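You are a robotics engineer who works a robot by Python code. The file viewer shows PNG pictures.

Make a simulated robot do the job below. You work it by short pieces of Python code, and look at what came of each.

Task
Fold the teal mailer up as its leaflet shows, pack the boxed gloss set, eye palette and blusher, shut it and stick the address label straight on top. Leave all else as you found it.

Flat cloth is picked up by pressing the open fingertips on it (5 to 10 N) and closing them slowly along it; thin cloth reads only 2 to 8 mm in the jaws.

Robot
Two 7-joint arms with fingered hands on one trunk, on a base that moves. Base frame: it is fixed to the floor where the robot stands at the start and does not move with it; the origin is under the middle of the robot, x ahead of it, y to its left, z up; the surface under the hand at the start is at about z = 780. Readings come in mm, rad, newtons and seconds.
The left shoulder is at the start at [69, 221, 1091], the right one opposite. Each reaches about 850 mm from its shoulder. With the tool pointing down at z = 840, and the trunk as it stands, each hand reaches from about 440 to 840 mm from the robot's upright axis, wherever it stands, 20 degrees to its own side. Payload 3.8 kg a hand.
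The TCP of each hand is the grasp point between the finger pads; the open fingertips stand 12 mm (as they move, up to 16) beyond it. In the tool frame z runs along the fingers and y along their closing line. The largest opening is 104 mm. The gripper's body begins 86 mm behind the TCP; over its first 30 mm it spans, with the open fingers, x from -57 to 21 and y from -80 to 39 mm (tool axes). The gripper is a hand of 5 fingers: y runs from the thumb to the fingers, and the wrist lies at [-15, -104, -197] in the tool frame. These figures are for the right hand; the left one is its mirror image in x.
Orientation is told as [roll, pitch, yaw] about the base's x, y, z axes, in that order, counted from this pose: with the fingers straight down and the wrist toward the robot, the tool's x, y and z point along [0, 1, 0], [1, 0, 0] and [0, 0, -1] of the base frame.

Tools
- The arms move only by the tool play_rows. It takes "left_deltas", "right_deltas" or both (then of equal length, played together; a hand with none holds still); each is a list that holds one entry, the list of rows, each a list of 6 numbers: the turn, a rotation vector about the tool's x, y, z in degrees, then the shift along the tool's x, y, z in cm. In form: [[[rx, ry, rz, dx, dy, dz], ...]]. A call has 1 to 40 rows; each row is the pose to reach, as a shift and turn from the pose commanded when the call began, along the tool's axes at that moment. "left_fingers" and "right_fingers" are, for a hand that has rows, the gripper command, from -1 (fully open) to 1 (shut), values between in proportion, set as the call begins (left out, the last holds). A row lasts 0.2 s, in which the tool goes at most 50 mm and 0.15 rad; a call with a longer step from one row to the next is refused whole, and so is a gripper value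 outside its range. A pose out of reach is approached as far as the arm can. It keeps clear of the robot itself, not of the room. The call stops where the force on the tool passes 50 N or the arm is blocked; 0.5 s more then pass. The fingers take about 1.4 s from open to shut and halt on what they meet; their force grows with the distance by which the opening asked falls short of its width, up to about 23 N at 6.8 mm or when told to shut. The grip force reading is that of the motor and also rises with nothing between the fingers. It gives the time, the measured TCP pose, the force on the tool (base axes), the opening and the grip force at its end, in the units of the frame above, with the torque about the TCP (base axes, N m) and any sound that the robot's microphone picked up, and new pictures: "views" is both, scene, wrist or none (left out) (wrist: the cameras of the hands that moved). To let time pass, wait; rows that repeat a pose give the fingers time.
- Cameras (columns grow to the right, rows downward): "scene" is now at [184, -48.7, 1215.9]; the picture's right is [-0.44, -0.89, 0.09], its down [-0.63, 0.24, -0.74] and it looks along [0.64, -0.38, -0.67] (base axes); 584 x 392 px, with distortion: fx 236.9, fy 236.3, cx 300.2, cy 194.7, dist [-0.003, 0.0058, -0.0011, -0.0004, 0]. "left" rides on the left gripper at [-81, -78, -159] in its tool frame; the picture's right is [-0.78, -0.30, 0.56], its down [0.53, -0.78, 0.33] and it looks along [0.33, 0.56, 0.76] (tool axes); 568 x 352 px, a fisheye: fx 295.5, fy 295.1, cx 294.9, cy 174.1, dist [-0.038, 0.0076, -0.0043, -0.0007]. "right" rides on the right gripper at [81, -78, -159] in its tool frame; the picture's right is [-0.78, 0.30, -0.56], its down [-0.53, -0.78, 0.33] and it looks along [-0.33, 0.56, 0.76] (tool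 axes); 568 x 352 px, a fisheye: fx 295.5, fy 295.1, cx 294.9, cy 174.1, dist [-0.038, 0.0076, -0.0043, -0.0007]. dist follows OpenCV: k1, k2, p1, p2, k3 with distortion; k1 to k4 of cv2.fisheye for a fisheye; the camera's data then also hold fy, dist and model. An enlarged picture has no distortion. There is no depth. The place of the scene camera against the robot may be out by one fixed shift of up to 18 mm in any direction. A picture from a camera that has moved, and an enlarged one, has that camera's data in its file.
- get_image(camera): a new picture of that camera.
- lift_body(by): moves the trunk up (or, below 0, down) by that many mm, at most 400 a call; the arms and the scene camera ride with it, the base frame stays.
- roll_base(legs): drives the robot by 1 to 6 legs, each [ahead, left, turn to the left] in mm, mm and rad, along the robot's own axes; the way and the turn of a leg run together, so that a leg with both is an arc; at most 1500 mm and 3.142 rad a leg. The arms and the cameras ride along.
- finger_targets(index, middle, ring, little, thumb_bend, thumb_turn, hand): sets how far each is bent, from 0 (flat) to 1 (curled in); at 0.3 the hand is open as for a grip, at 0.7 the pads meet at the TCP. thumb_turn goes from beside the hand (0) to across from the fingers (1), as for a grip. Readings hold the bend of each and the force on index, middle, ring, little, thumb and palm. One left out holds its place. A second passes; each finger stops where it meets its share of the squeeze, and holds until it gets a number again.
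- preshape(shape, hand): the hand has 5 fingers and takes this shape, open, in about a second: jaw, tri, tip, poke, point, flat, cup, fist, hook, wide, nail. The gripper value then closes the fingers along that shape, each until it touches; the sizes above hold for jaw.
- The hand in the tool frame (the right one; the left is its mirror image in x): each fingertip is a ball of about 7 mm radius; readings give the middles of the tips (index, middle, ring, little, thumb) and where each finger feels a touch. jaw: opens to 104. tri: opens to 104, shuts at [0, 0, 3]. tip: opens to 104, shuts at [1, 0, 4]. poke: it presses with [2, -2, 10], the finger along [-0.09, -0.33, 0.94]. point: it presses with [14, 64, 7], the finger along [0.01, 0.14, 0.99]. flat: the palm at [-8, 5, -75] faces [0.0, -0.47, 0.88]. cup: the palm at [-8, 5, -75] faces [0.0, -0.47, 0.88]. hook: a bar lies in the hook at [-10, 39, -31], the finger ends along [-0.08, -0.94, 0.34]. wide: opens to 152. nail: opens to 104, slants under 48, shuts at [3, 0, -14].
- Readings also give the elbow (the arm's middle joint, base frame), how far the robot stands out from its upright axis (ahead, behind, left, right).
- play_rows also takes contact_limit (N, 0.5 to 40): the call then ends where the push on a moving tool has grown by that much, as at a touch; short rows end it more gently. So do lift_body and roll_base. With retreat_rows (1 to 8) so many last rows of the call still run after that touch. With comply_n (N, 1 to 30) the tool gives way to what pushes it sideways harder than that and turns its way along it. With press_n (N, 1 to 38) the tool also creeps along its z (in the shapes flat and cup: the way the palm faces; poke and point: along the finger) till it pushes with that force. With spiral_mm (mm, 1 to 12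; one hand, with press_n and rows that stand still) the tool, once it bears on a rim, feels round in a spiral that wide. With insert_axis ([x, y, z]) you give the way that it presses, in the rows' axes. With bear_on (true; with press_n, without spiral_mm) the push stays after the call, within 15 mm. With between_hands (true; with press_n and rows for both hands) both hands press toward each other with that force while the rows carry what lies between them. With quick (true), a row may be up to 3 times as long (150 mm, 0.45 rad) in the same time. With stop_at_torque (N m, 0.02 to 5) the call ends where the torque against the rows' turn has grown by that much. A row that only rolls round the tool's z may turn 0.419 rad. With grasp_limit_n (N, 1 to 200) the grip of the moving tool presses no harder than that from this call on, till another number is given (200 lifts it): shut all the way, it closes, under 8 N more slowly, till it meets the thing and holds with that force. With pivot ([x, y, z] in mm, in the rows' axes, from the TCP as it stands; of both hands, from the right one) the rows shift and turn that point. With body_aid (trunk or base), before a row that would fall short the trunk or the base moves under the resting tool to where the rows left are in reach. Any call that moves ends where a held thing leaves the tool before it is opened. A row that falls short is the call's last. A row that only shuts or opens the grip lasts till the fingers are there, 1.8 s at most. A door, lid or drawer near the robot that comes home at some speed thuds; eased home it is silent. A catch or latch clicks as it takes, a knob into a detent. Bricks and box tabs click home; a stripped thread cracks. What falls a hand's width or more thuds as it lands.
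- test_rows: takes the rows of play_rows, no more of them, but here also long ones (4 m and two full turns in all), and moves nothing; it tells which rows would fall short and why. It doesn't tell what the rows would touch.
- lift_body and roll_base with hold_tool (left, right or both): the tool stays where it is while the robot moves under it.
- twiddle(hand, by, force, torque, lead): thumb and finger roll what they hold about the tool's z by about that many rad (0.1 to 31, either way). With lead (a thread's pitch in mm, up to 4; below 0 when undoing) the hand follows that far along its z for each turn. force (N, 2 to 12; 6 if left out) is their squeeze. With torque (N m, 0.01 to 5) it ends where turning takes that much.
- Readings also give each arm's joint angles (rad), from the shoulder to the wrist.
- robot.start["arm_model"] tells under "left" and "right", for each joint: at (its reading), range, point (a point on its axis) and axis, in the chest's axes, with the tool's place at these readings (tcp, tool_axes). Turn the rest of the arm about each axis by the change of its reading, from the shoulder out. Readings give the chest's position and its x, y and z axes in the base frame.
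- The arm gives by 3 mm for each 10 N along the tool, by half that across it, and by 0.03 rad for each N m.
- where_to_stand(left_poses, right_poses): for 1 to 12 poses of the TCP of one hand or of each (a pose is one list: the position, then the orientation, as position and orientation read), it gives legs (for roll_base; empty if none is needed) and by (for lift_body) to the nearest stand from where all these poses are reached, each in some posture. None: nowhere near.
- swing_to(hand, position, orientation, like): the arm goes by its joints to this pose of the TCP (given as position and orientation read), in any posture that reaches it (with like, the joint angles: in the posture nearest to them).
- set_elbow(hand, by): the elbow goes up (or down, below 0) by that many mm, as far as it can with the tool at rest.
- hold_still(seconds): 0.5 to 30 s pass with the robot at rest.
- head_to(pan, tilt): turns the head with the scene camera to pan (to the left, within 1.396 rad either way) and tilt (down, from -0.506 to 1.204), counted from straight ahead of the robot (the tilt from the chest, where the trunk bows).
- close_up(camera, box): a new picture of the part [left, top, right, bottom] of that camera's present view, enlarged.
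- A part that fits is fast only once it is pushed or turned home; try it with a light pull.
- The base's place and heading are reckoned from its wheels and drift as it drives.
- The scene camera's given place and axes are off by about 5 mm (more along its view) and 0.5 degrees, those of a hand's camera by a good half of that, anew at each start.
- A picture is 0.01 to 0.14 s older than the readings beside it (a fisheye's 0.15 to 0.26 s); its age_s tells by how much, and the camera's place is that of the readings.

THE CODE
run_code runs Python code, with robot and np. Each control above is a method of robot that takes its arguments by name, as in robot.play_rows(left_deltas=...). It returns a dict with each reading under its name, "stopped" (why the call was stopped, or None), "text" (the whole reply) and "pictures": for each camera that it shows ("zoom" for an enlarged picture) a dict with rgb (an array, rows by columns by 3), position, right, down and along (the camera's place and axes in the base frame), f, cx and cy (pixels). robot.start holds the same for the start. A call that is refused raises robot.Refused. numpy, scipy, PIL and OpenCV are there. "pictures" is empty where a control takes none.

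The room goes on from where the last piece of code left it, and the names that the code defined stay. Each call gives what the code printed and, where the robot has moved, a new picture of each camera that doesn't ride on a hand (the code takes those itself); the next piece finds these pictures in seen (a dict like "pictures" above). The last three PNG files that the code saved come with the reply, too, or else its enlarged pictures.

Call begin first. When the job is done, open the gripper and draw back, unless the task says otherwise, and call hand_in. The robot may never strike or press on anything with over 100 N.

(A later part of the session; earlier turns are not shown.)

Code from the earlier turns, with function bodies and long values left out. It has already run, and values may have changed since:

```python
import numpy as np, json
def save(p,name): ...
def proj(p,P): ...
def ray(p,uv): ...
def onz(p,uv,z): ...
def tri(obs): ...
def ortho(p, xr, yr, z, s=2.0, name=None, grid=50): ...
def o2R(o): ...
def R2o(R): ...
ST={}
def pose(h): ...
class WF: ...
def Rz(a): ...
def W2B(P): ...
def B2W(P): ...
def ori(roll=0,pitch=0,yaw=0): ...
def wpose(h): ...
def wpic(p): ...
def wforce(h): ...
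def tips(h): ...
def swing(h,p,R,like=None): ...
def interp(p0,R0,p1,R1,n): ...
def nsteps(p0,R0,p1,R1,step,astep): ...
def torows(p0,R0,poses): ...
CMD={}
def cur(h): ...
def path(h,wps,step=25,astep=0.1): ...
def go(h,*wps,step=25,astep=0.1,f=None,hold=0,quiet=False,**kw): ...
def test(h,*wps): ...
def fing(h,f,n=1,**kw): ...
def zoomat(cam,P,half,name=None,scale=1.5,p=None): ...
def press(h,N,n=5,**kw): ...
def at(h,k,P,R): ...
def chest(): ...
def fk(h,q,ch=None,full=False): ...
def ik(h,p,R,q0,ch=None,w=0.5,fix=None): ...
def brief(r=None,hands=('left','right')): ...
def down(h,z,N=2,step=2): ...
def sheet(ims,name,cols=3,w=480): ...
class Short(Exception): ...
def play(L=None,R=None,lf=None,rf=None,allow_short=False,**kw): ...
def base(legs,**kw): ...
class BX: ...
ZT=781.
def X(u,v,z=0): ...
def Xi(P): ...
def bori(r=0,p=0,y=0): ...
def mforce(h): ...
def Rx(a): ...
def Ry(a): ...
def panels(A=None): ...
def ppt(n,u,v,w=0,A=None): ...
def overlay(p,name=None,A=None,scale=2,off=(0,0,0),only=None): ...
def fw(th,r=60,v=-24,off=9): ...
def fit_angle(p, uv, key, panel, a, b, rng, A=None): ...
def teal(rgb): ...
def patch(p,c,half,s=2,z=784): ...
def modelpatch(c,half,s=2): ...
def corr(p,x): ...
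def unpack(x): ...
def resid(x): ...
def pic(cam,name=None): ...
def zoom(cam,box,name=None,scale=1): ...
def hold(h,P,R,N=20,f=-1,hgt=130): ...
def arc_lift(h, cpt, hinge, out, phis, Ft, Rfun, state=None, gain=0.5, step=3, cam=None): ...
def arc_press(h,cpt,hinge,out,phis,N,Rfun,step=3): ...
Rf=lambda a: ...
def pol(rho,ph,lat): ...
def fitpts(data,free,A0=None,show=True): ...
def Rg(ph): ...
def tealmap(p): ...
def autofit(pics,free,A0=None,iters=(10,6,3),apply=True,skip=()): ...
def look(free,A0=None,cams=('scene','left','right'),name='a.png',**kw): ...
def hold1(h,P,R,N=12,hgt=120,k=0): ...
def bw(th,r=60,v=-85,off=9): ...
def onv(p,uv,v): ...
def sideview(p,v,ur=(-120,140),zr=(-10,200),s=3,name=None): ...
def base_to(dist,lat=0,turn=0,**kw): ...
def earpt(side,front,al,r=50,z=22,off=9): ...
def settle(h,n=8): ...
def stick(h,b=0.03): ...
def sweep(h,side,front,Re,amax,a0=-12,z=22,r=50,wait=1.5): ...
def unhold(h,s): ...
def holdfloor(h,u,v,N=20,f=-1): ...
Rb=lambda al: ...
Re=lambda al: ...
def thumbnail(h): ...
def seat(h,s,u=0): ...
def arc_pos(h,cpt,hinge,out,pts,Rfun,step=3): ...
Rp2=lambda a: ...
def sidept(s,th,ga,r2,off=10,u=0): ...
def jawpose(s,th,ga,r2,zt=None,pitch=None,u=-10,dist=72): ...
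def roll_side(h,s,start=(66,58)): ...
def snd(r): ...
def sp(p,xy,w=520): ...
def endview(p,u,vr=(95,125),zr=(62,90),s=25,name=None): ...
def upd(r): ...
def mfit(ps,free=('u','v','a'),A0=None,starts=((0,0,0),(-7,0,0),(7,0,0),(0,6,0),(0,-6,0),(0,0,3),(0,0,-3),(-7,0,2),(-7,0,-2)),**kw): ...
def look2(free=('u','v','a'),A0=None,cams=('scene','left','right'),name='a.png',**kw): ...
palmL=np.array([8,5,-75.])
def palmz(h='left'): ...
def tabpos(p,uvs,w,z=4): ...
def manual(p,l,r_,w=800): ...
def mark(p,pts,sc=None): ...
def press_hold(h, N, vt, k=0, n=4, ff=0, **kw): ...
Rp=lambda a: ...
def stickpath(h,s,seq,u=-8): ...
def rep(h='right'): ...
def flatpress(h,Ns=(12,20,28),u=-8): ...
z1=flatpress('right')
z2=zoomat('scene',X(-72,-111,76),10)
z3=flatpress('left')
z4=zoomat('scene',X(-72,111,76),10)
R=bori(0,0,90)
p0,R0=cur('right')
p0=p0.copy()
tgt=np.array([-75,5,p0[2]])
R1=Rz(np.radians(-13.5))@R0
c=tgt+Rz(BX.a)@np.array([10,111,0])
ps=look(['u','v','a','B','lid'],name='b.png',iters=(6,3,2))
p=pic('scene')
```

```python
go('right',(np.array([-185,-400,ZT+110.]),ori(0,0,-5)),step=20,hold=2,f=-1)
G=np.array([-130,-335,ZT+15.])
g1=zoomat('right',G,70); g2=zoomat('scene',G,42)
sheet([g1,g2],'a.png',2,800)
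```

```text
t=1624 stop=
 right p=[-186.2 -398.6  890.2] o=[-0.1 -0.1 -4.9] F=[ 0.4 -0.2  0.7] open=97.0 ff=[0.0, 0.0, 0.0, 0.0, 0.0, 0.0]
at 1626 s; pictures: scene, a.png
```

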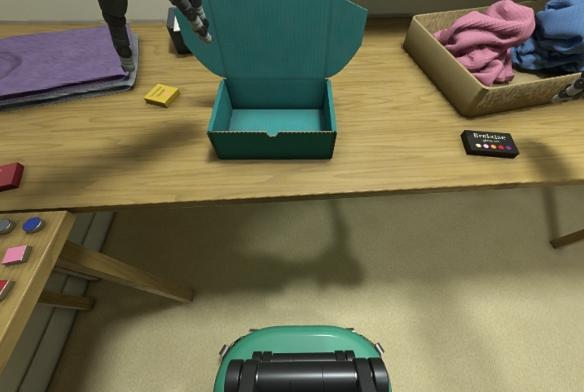

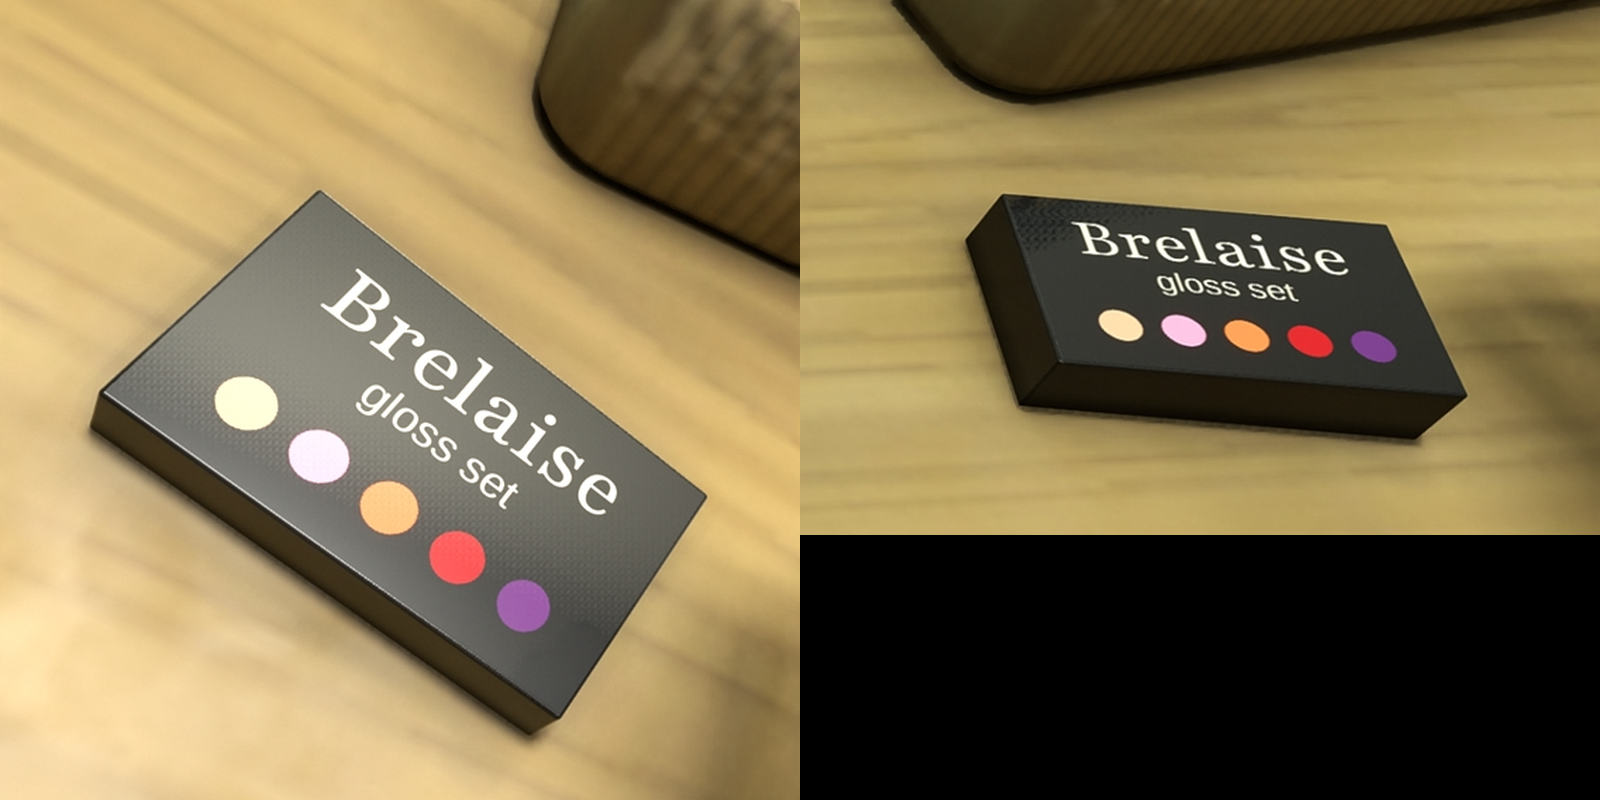

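```python
def tri2(p1,p2,pairs,w=800):
    out=[]
    for a_,b_ in pairs:
        P,res=tri([(p1,np.array(a_)*p1['rgb'].shape[1]/w),(p2,np.array(b_)*p2['rgb'].shape[1]/w)]); out.append(P); print(np.round(P-[0,0,ZT],1),np.round(res,1))
    return np.array(out)
C=tri2(g1,g2,[((319,191),(203,195)),((707,496),(586,225)),((559,717),(667,396)),((103,393),(260,362)),((90,429),(218,404)),((531,735),(617,438))])
def rect(C):
    c=C[:4].mean(0); e1=(C[0]-C[1]+C[3]-C[2])/2; e2=(C[0]-C[3]+C[1]-C[2])/2
    print('centre',np.round(c-[0,0,ZT],1),'len',np.linalg.norm(e1[:2]).round(1),'wid',np.linalg.norm(e2[:2]).round(1),'yaw',np.degrees(np.arctan2(-e1[0],e1[1])).round(1),np.degrees(np.arctan2(e2[1],e2[0])).round(1)); return c
Gc=rect(C)
k=g1['rgb'].shape[1]/800
print([np.round(onz(g1,np.array(uv)*k,ZT)[:2]) for uv in[(535,100),(575,170),(795,272)]])
```

```text
[-100.7 -295.3   14.6] [0.3 0.3]
[-118.8 -389.5   13.8] [0.4 0.4]
[-175.4 -377.5   14.3] [0.6 0.6]
[-156.5 -284.1   14.4] [0.4 0.4]
[-156.6 -283.8   -1.6] [0.9 0.9]
[-175.5 -377.8   -1.4] [0.8 0.8]
centre [-137.8 -336.6   14.3] len 95.6 wid 57.4 yaw -11.2 -11.7
[array([ -42., -322.]), array([ -53., -337.]), array([ -44., -395.])]
at 1626 s; pictures: none, as the robot has not moved
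```

```python
def pick(h,c,yaw,wid,xo=6,zt=14.5,lim=10,up=130):
    s=1 if h=='left' else -1; R=ori(0,0,yaw); p=np.array([c[0],c[1],ZT])-R@np.array([xo*s,0,0]); f=1-(wid+24)/52
    go(h,(p+[0,0,90],R),step=20,hold=3,f=f,quiet=True,grasp_limit_n=lim); settle(h,3)
    go(h,(p+[0,0,38],R),step=10,hold=2,quiet=True)
    e=(p+[0,0,38])-wpose(h)[0]; print('err',np.round(e,1))
    r=go(h,(p+[0,0,zt],R),step=4,hold=1,contact_limit=3,quiet=True)
    if r['stopped']: return False
    r=fing(h,1,6); settle(h,4); print(ST[h+'_opening'],ST[h+'_finger forces'],mforce(h),np.round(tips(h)[:,2]-ZT,1))
    p0,R0=cur(h); go(h,p0+[0,0,25],step=5,quiet=True); r=go(h,p0+[0,0,up],step=15,hold=1,quiet=True)
    print(ST[h+'_opening'],ST[h+'_finger forces'],mforce(h)); return True
ok=pick('right',Gc,-11.4,57,up=70)
p0=wpose('right')[0]
sheet([zoomat('right',p0,90),zoomat('scene',p0,50)],'a.png',2,800)
```

```text
err [ 0.2 -1.4 -0.6]
50.5 [6.7, 1.5, 1.3, 0.0, 9.5, 0.0] [-0.21 -0.15 -0.12] [10.8 11.  15.1 27.4 12.6]
50.6 [7.7, 0.9, 0.1, 0.1, 8.4, 0.0] [-0.48 -0.12 -0.8 ]
at 1641 s; pictures: scene, a.png
```

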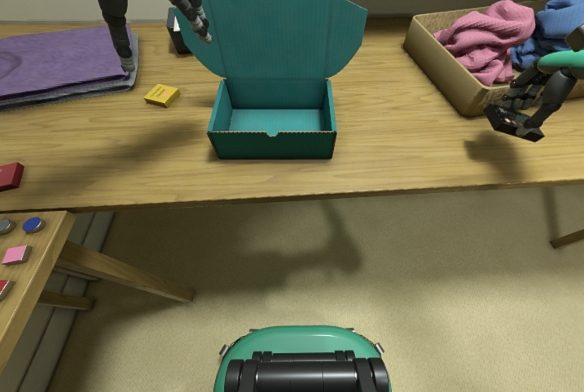

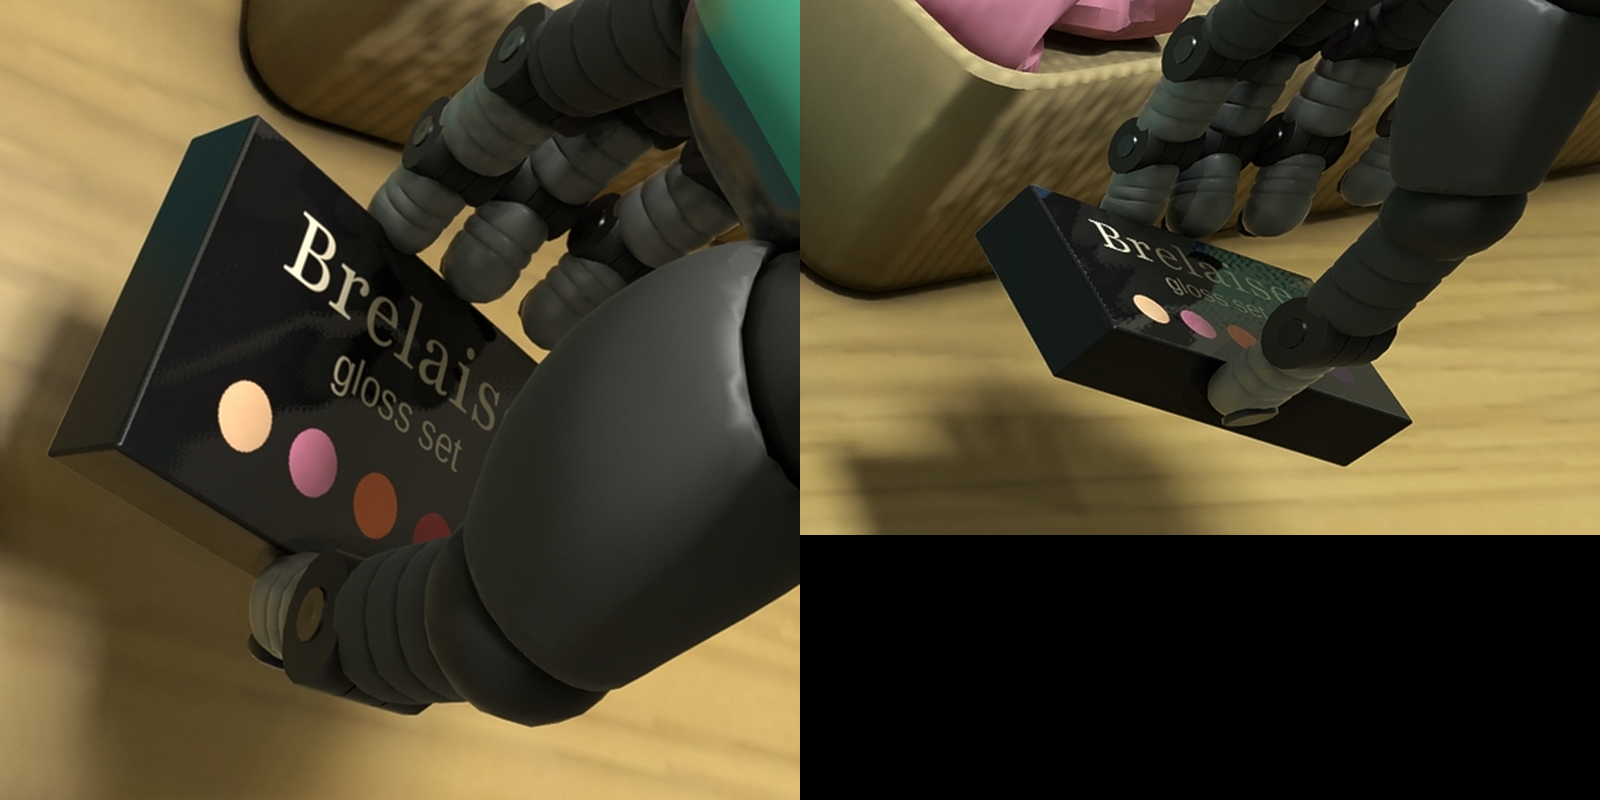

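```python
p0,R0=cur('right'); p=p0.copy(); p[2]=ZT+42
go('right',p,step=6,quiet=True)
p[2]=ZT+14; r=go('right',p,step=2,contact_limit=5); print(np.round(tips('right')[:,2]-ZT,1))
z=zoomat('scene',p,50)
r=fing('right',-0.5,5); settle('right',3)
CMD.pop('right',None); p0,R0=wpose('right'); go('right',p0+[0,0,50],step=8,quiet=True)
go('right',(np.array([-185,-400,ZT+110.]),ori(0,0,-5)),step=20,hold=2,quiet=True)
g1=zoomat('right',G,70); g2=zoomat('scene',G,42)
sheet([g1,g2,z],'a.png',2,800)
```

```text
t=1645 stop=stopped in row 11 (right hand): the force on the tool changed by as much as was asked; the commanded pose now 
 right p=[-138.6 -330.7  808.6] o=[  0.   -0.1 -11.1] F=[-1.   0.9  2.7] open=40.8 ff=[7.0, 3.2, 0.0, 0.0, 8.9, 0.0]
[22.8 24.7 27.5 39.9 25. ]
at 1653 s; pictures: scene, a.png
```

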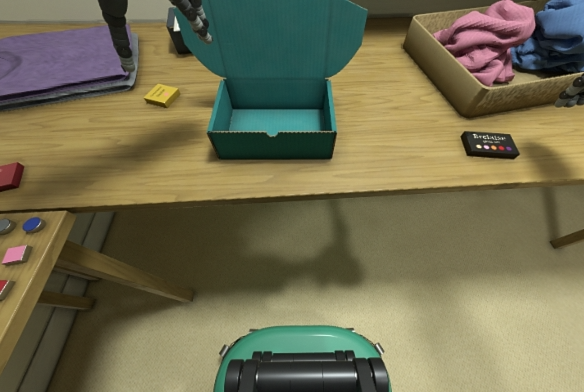

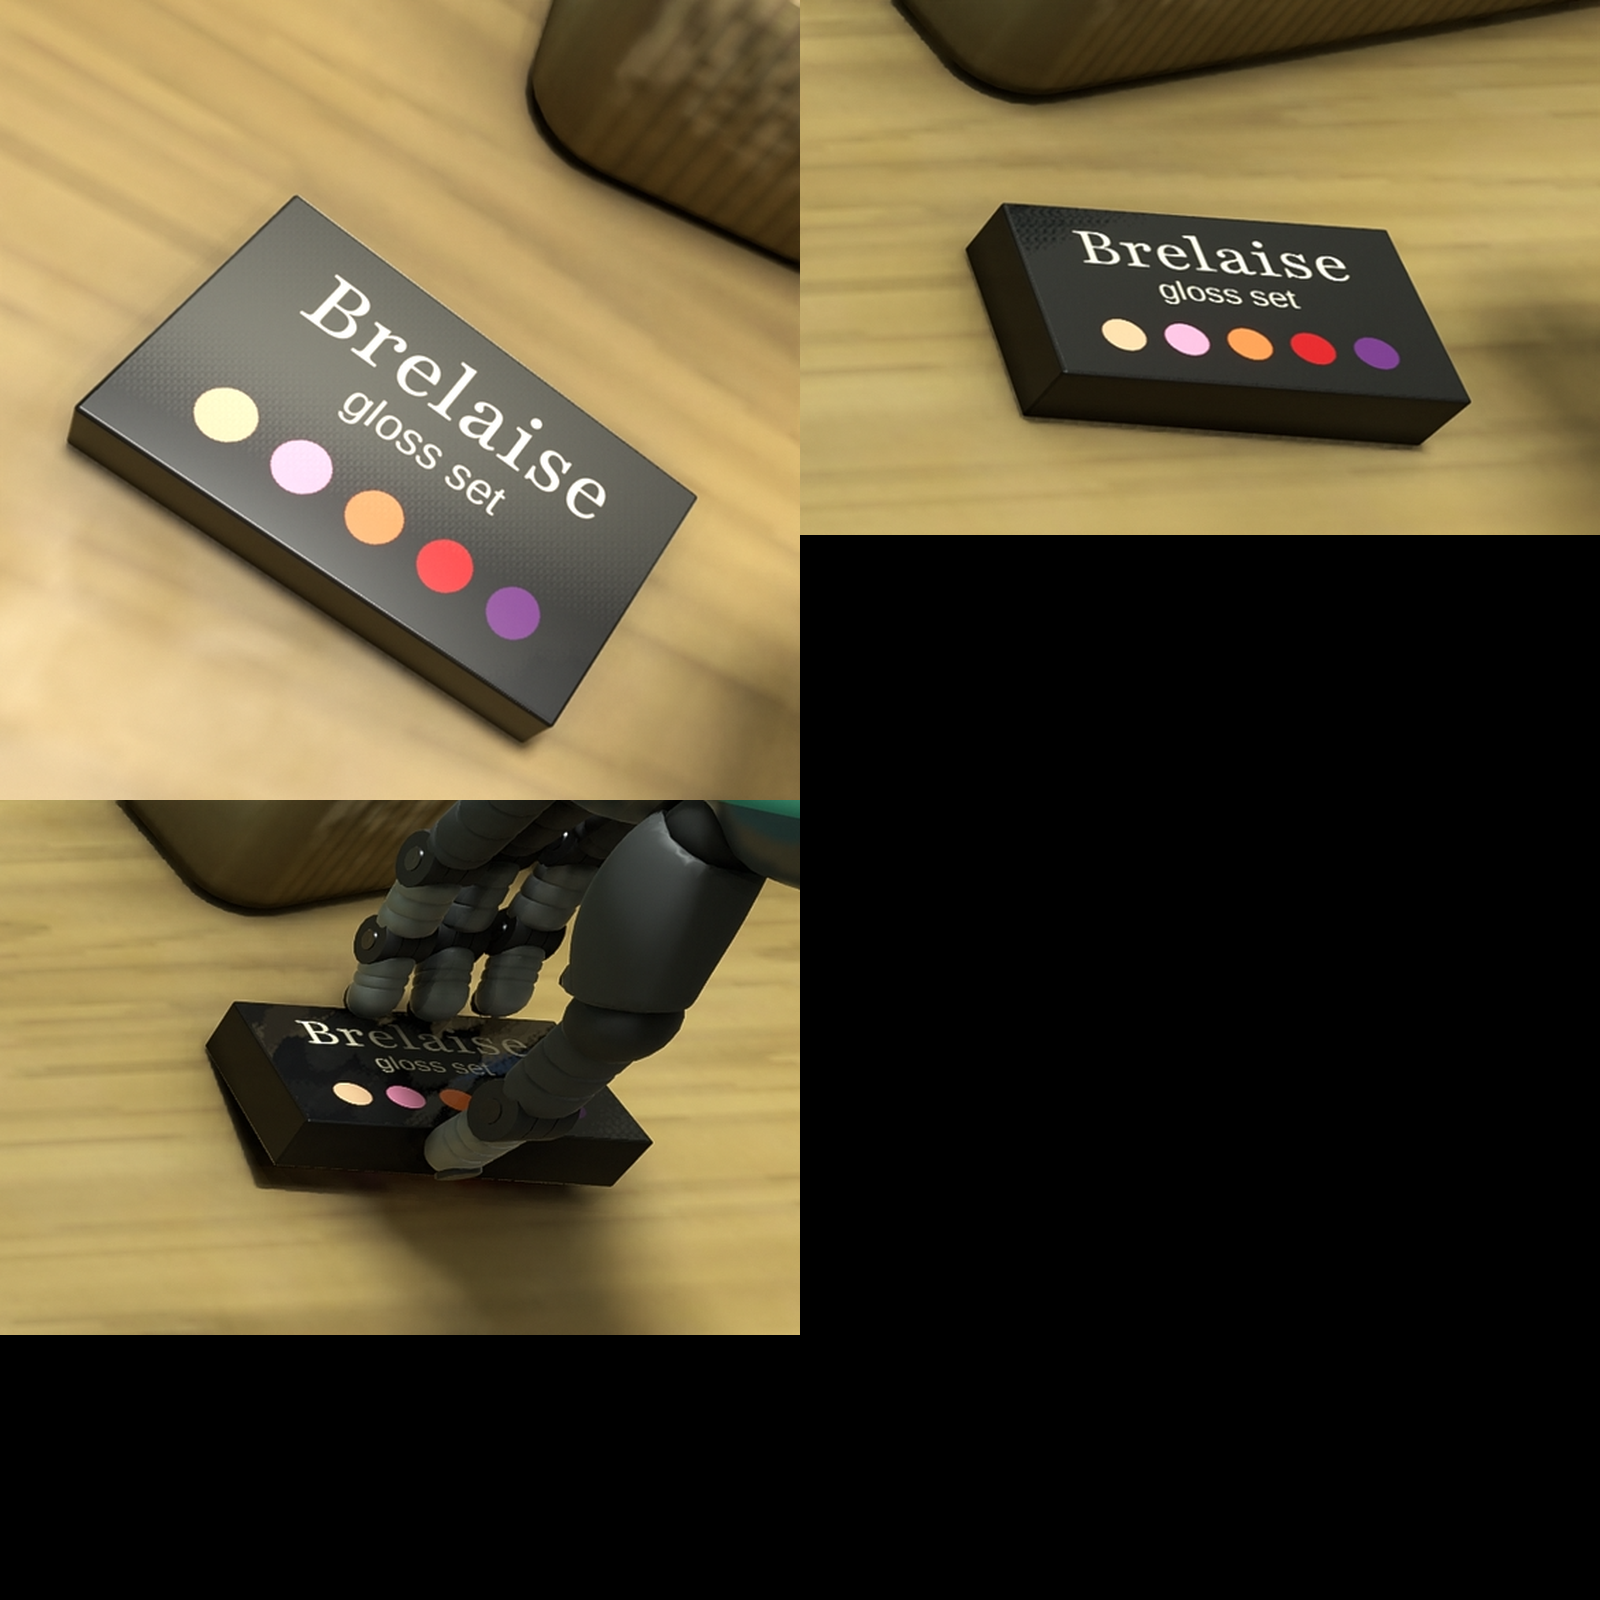

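```python
C=tri2(g1,g2,[((296,195),(203,204)),((697,497),(585,230)),((553,725),(671,402)),((78,406),(263,371))]); Gc=rect(C)
def pick(h,c,yaw,wid,lim=12,up=60,shape='tri'):
    R=ori(0,0,yaw); p=np.array([c[0],c[1],ZT]); f=1-(wid+22)/52
    go(h,(p+[0,0,100],R),step=20,hold=1,quiet=True,grasp_limit_n=lim)
    upd(robot.preshape(shape=shape,hand=h)); settle(h,4); fing(h,f,3); settle(h,3)
    go(h,(p+[0,0,38],R),step=10,hold=2,quiet=True)
    go(h,(p+[0,0,22],R),step=5,hold=1,contact_limit=3,quiet=True)
    r=go(h,(p+[0,0,4],R),step=1.5,contact_limit=2,quiet=True); print('tips',np.round(tips(h)[[0,1,4],2]-ZT,1),ST[h+'_finger forces'])
    if tips(h)[[0,1,4],2].min()-ZT>11: return False
    r=fing(h,1,6); settle(h,4); print(ST[h+'_opening'],ST[h+'_finger forces'],mforce(h),np.round(tips(h)[[0,1,4],2]-ZT,1),ST[h+'_touch'])
    p0,R0=cur(h); go(h,p0+[0,0,20],step=5,hold=2,quiet=True); print(ST[h+'_opening'],ST[h+'_finger forces'],mforce(h))
    return True
ok=pick('right',Gc,-10.5,57)
p0=wpose('right')[0]
sheet([zoomat('right',p0,90),zoomat('scene',p0,50)],'a.png',2,800)
```

```text
[-104.8 -292.6   15.7] [0.3 0.3]
[-121.8 -386.3   15.2] [0.6 0.6]
[-178.1 -375.6   15.7] [0.6 0.6]
[-160.4 -282.    15.7] [0.6 0.6]
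centre [-141.3 -334.1   15.6] len 95.2 wid 56.9 yaw -10.5 -10.8
t=1663 stop=stopped in row 9 (right hand): the force on the tool changed by as much as was asked; the commanded pose now l
 right p=[-141.5 -334.6  791.8] o=[  0.    0.2 -10.4] F=[0.2 0.  0. ] open=80.5 ff=[0.0, 1.1, 0.0, 0.1, 0.1, 0.0]
tips [7.4 6.9 8.1] [0.0, 1.1, 0.0, 0.1, 0.1, 0.0]
52.3 [6.9, 5.5, 0.1, 0.1, 11.5, 0.0] [ 0.06 -0.    1.01] [6.3 6.8 8.8] [[9.6, 28.9, 4.2], [-8.9, 27.7, 4.4], None, None, [0.1, -30.2, 3.7]]
52.0 [6.1, 5.3, 0.0, 0.0, 11.4, 0.0] [-0.02 -0.47 -0.72]
at 1668 s; pictures: scene, a.png
```

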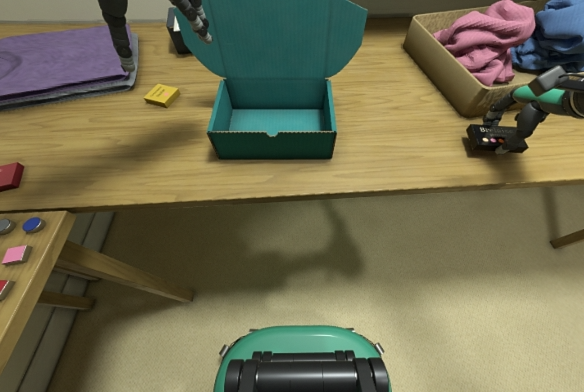

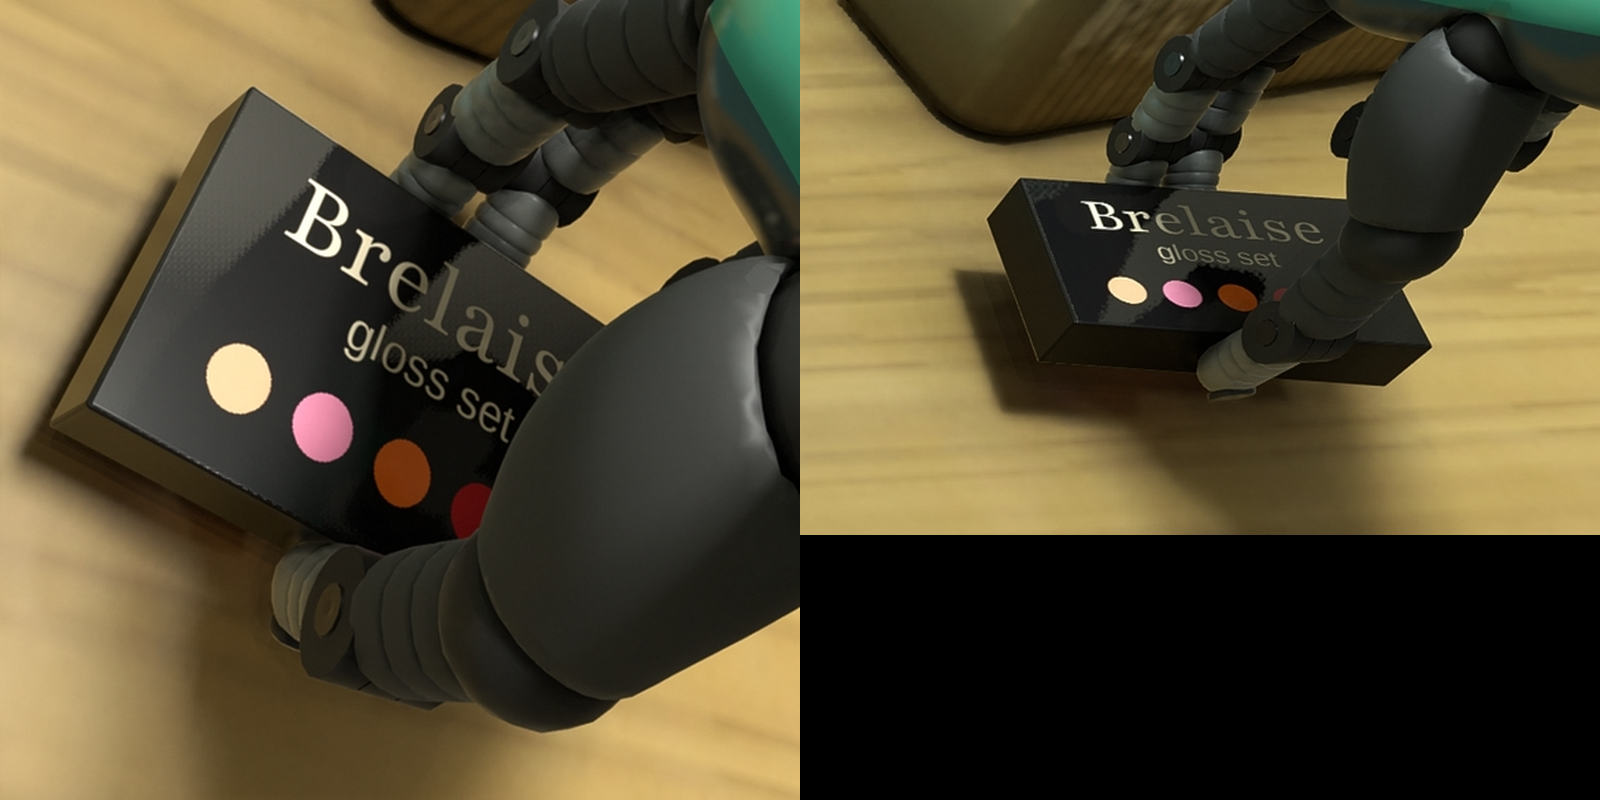

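```python
go('left',(X(-70,330,180),bori(0,0,-30)),step=20,quiet=True)
p0,R0=cur('right')
go('right',(np.array([p0[0]-15,p0[1],ZT+130]),R0),(X(-50,-200,135),bori(0,0,50)),step=20,astep=0.08,quiet=True)
RB=bori(0,0,90)
go('right',(X(0,-40,130),RB),(X(8,46,110),RB),step=20,astep=0.08,hold=2)
print(ST['right_opening'])
p0=wpose('right')[0]
sheet([zoomat('right',X(0,46,50),120),zoomat('scene',X(0,20,70),70),zoomat('left',X(0,46,70),90)],'a.png',2,800)
```

```text
t=1678 stop=
 right p=[-41.1 159.9 891.8] o=[-0.2  0.  84.7] F=[ 0.3 -0.1 -0.7] open=51.1 ff=[6.4, 4.9, 0.1, 0.1, 11.4, 0.1]
51.1
at 1678 s; pictures: scene, a.png
```

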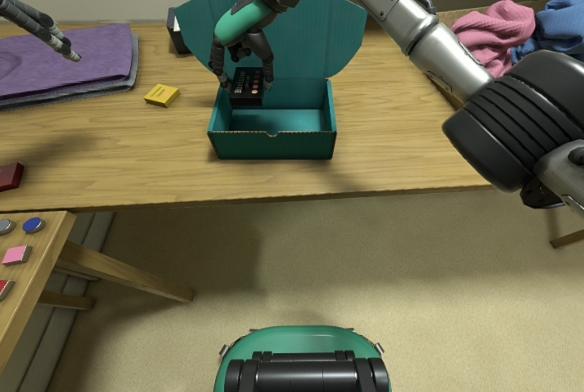

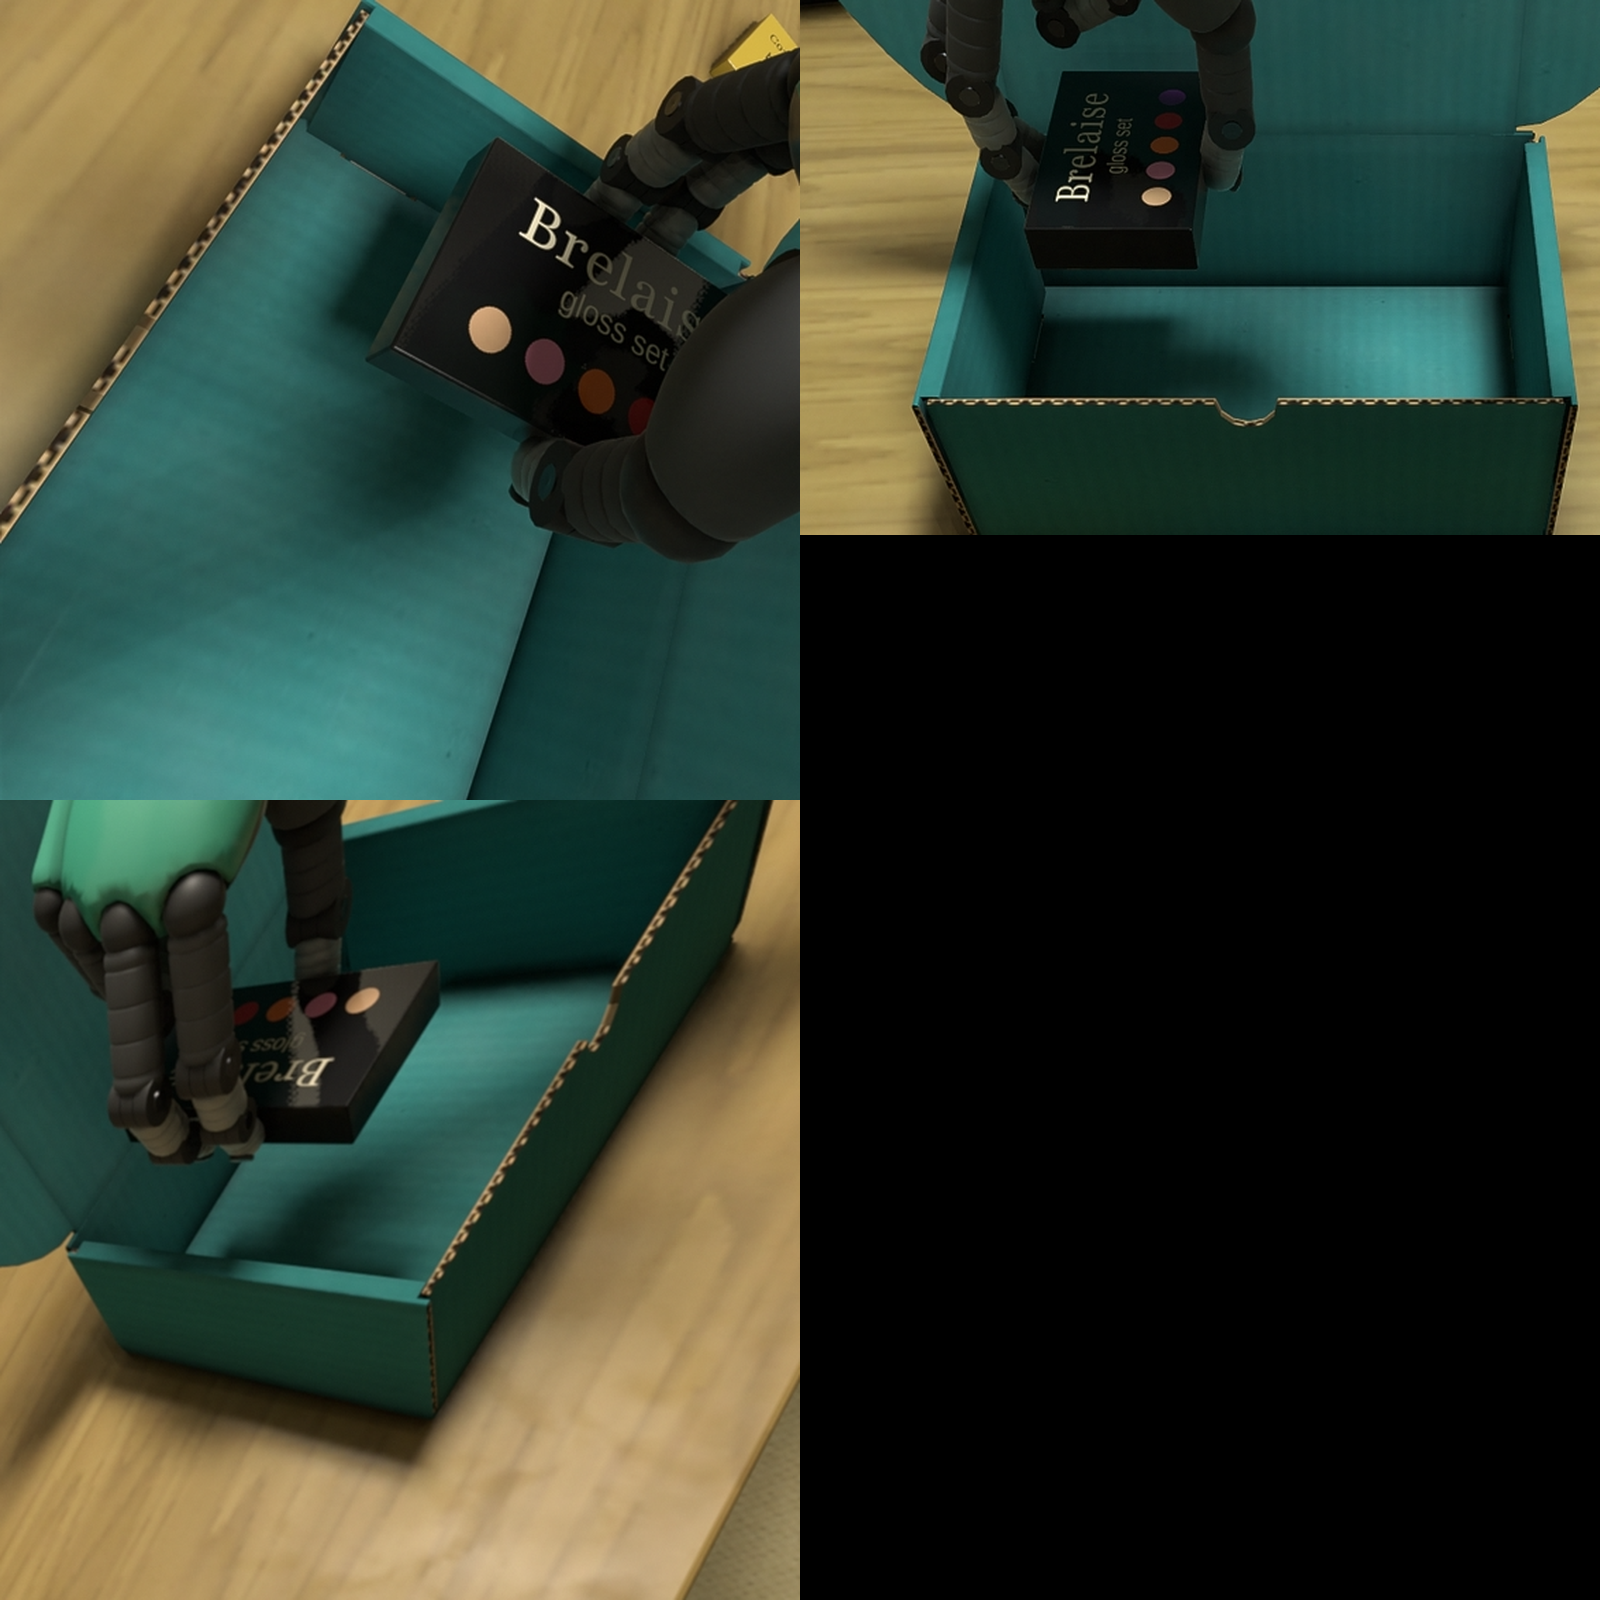

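```python
def place(h,u,v,R,wid):
    r=go(h,(X(u,v,32),R),step=8,hold=1,contact_limit=3,quiet=True)
    if r['stopped']: return False
    r=go(h,(X(u,v,8),R),step=1.5,contact_limit=2,quiet=True); print(np.round(Xi(tips(h)[[0,1,4]]),1).tolist())
    r=fing(h,1-(wid+9)/52,5); settle(h,3); print(ST[h+'_opening'],ST[h+'_finger forces'])
    CMD.pop(h,None); p0,R0=wpose(h); go(h,p0+[0,0,25],step=5,quiet=True); go(h,p0+[0,0,105],step=12,quiet=True); return True
ok=place('right',8,46,RB,57)
if ok: go('right',(X(-50,-200,170),bori(0,0,60)),step=20,quiet=True)
sheet([zoomat('scene',X(0,0,50),70),zoomat('left',X(0,46,40),90)],'a.png',2,800)
```

```text
t=1685 stop=stopped in row 14 (right hand): the force on the tool changed by as much as was asked; the commanded pose now 
 right p=[-40.6 159.8 793.9] o=[-0.2  0.  84.7] F=[-0.6  0.3 -0.6] open=51.4 ff=[5.9, 6.2, 0.1, 0.0, 12.2, 0.0]
[[3.8, 79.1, 9.0], [22.2, 79.1, 8.5], [11.7, 10.9, 10.8]]
64.9 [0.0, 0.6, 0.0, 0.0, 0.0, 0.0]
at 1695 s; pictures: scene, a.png
```

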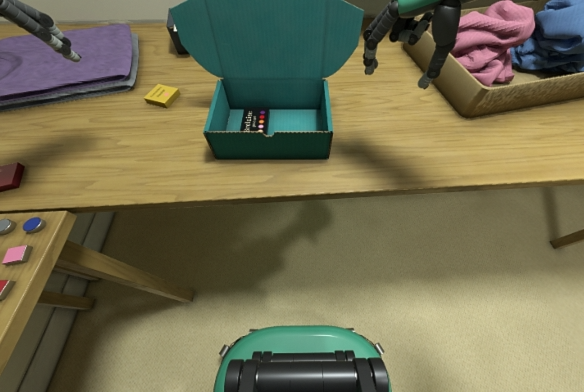

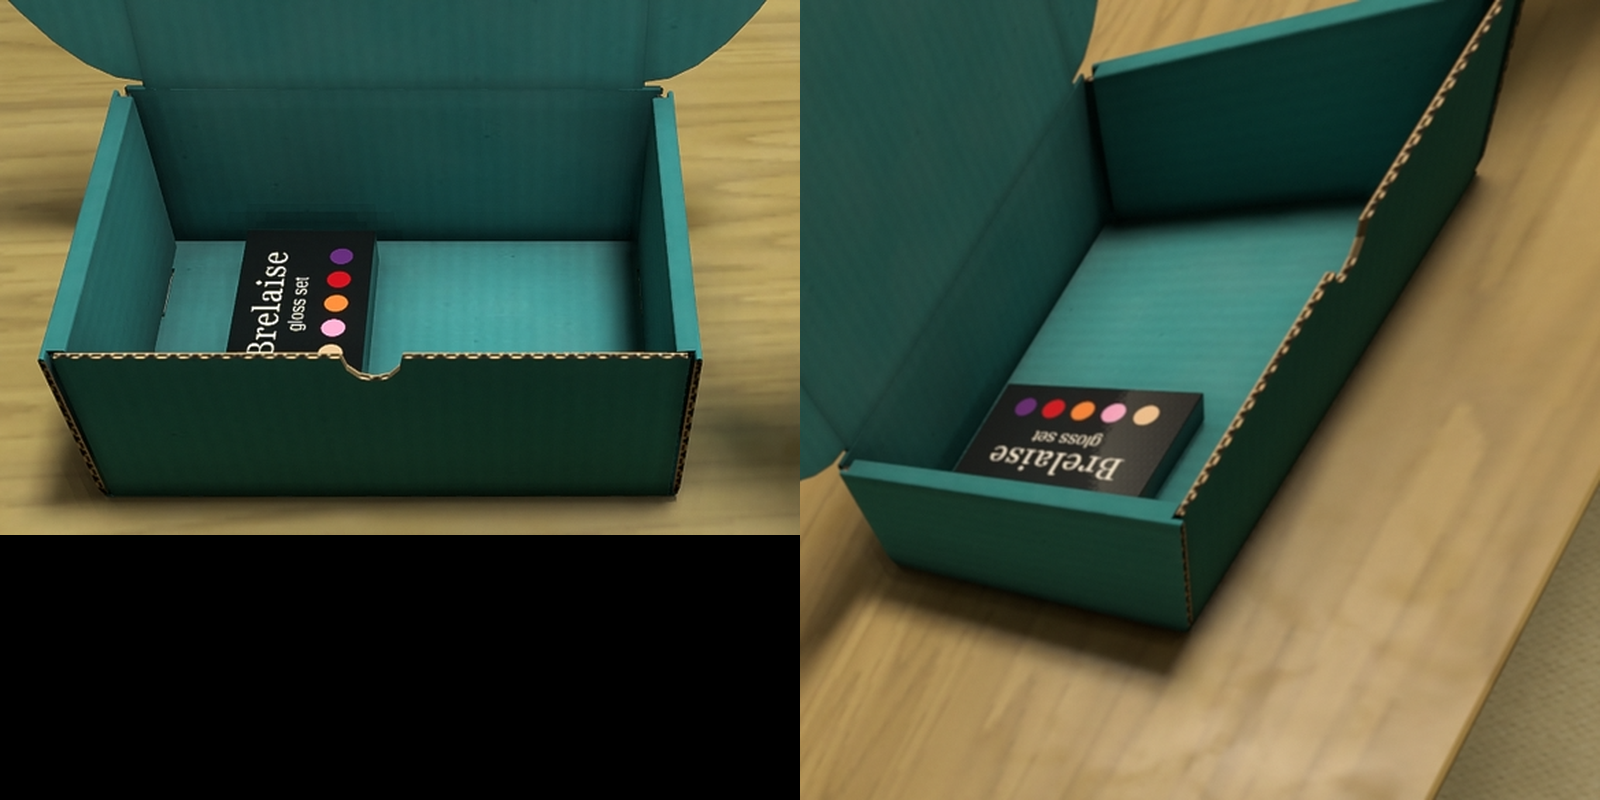

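```python
BX.v+=6
ps=look(['u','v','a'],name=None,iters=(6,3,2))
z=zoomat('scene',X(0,0,50),70); k=z['rgb'].shape[1]/800
def itempos(p,uvs,z): print([np.round(Xi(onz(p,np.array(uv)*p['rgb'].shape[1]/800,ZT+z))[:2],1).tolist() for uv in uvs])
RT=bori(0,-25,90)
fing('right',0.3,3); settle('right',3)
go('right',at('right',4,X(10,-15,130),RT),at('right',4,X(10,-8,40),RT),step=15,hold=1,quiet=True)
z2=zoomat('right',X(10,40,19),110)
sheet([mark(z2,[X(10+a_,39+b_,18.8) for a_ in(-48,48) for b_ in(-28.5,28.5)]),overlay(ps[0],None,None,1.5)],'a.png',2,800)
```

```text
fit {'u': '-56.2(1.0)', 'v': '119.3(0.3)', 'a': '-4.8(0.2)'} n 124 med 0.64
at 1702 s; pictures: scene, a.png
```

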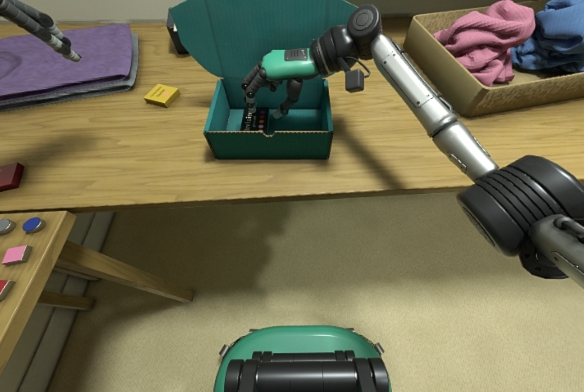

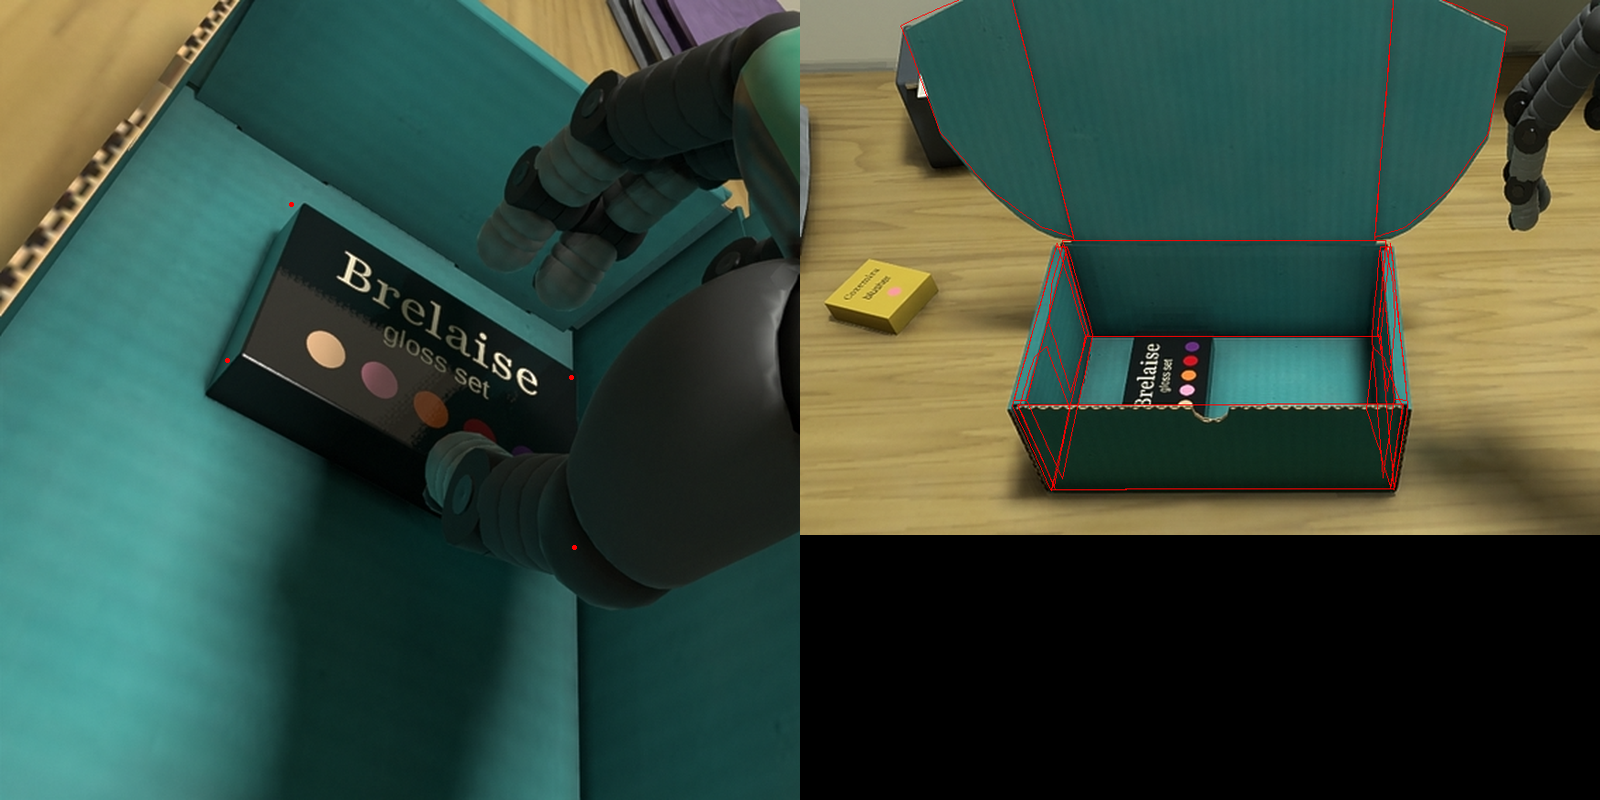

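```python
go('right',at('right',4,X(13,-3,13),RT),step=5,hold=1,contact_limit=3,quiet=True)
r=go('right',at('right',4,X(13,27,13),RT),step=3,hold=2,quiet=True); print(np.round(Xi(tips('right')[[0,4]]),1),mforce('right'))
z2=zoomat('right',X(10,50,19),110)
go('right',at('right',4,X(13,15,15),RT),at('right',4,X(13,10,120),RT),step=12,quiet=True)
go('right',(X(-60,-230,180),bori(0,0,50)),step=20,quiet=True)
z=zoomat('scene',X(0,0,50),70)
go('left',(np.array([-150,560,ZT+150.]),ori(0,0,0)),step=20,hold=1)
sheet([mark(z2,[X(13+a_,62.5+b_,18.8) for a_ in(-48,48) for b_ in(-28.5,28.5)]),z,pic('left')],'a.png',2,800)
```

```text
[[ 3.6 73.9 34.5]
 [13.6 27.4 13.3]] [ 0.31 -0.23 -0.1 ]
t=1714 stop=
 left p=[-149.7  561.   930.3] o=[ 0.2 -0.1  0.3] F=[-0.3  0.7  0.2] open=98.2 ff=[0.0, 0.1, 0.1, 0.0, 0.0, 0.0]
at 1714 s; pictures: scene, a.png
```

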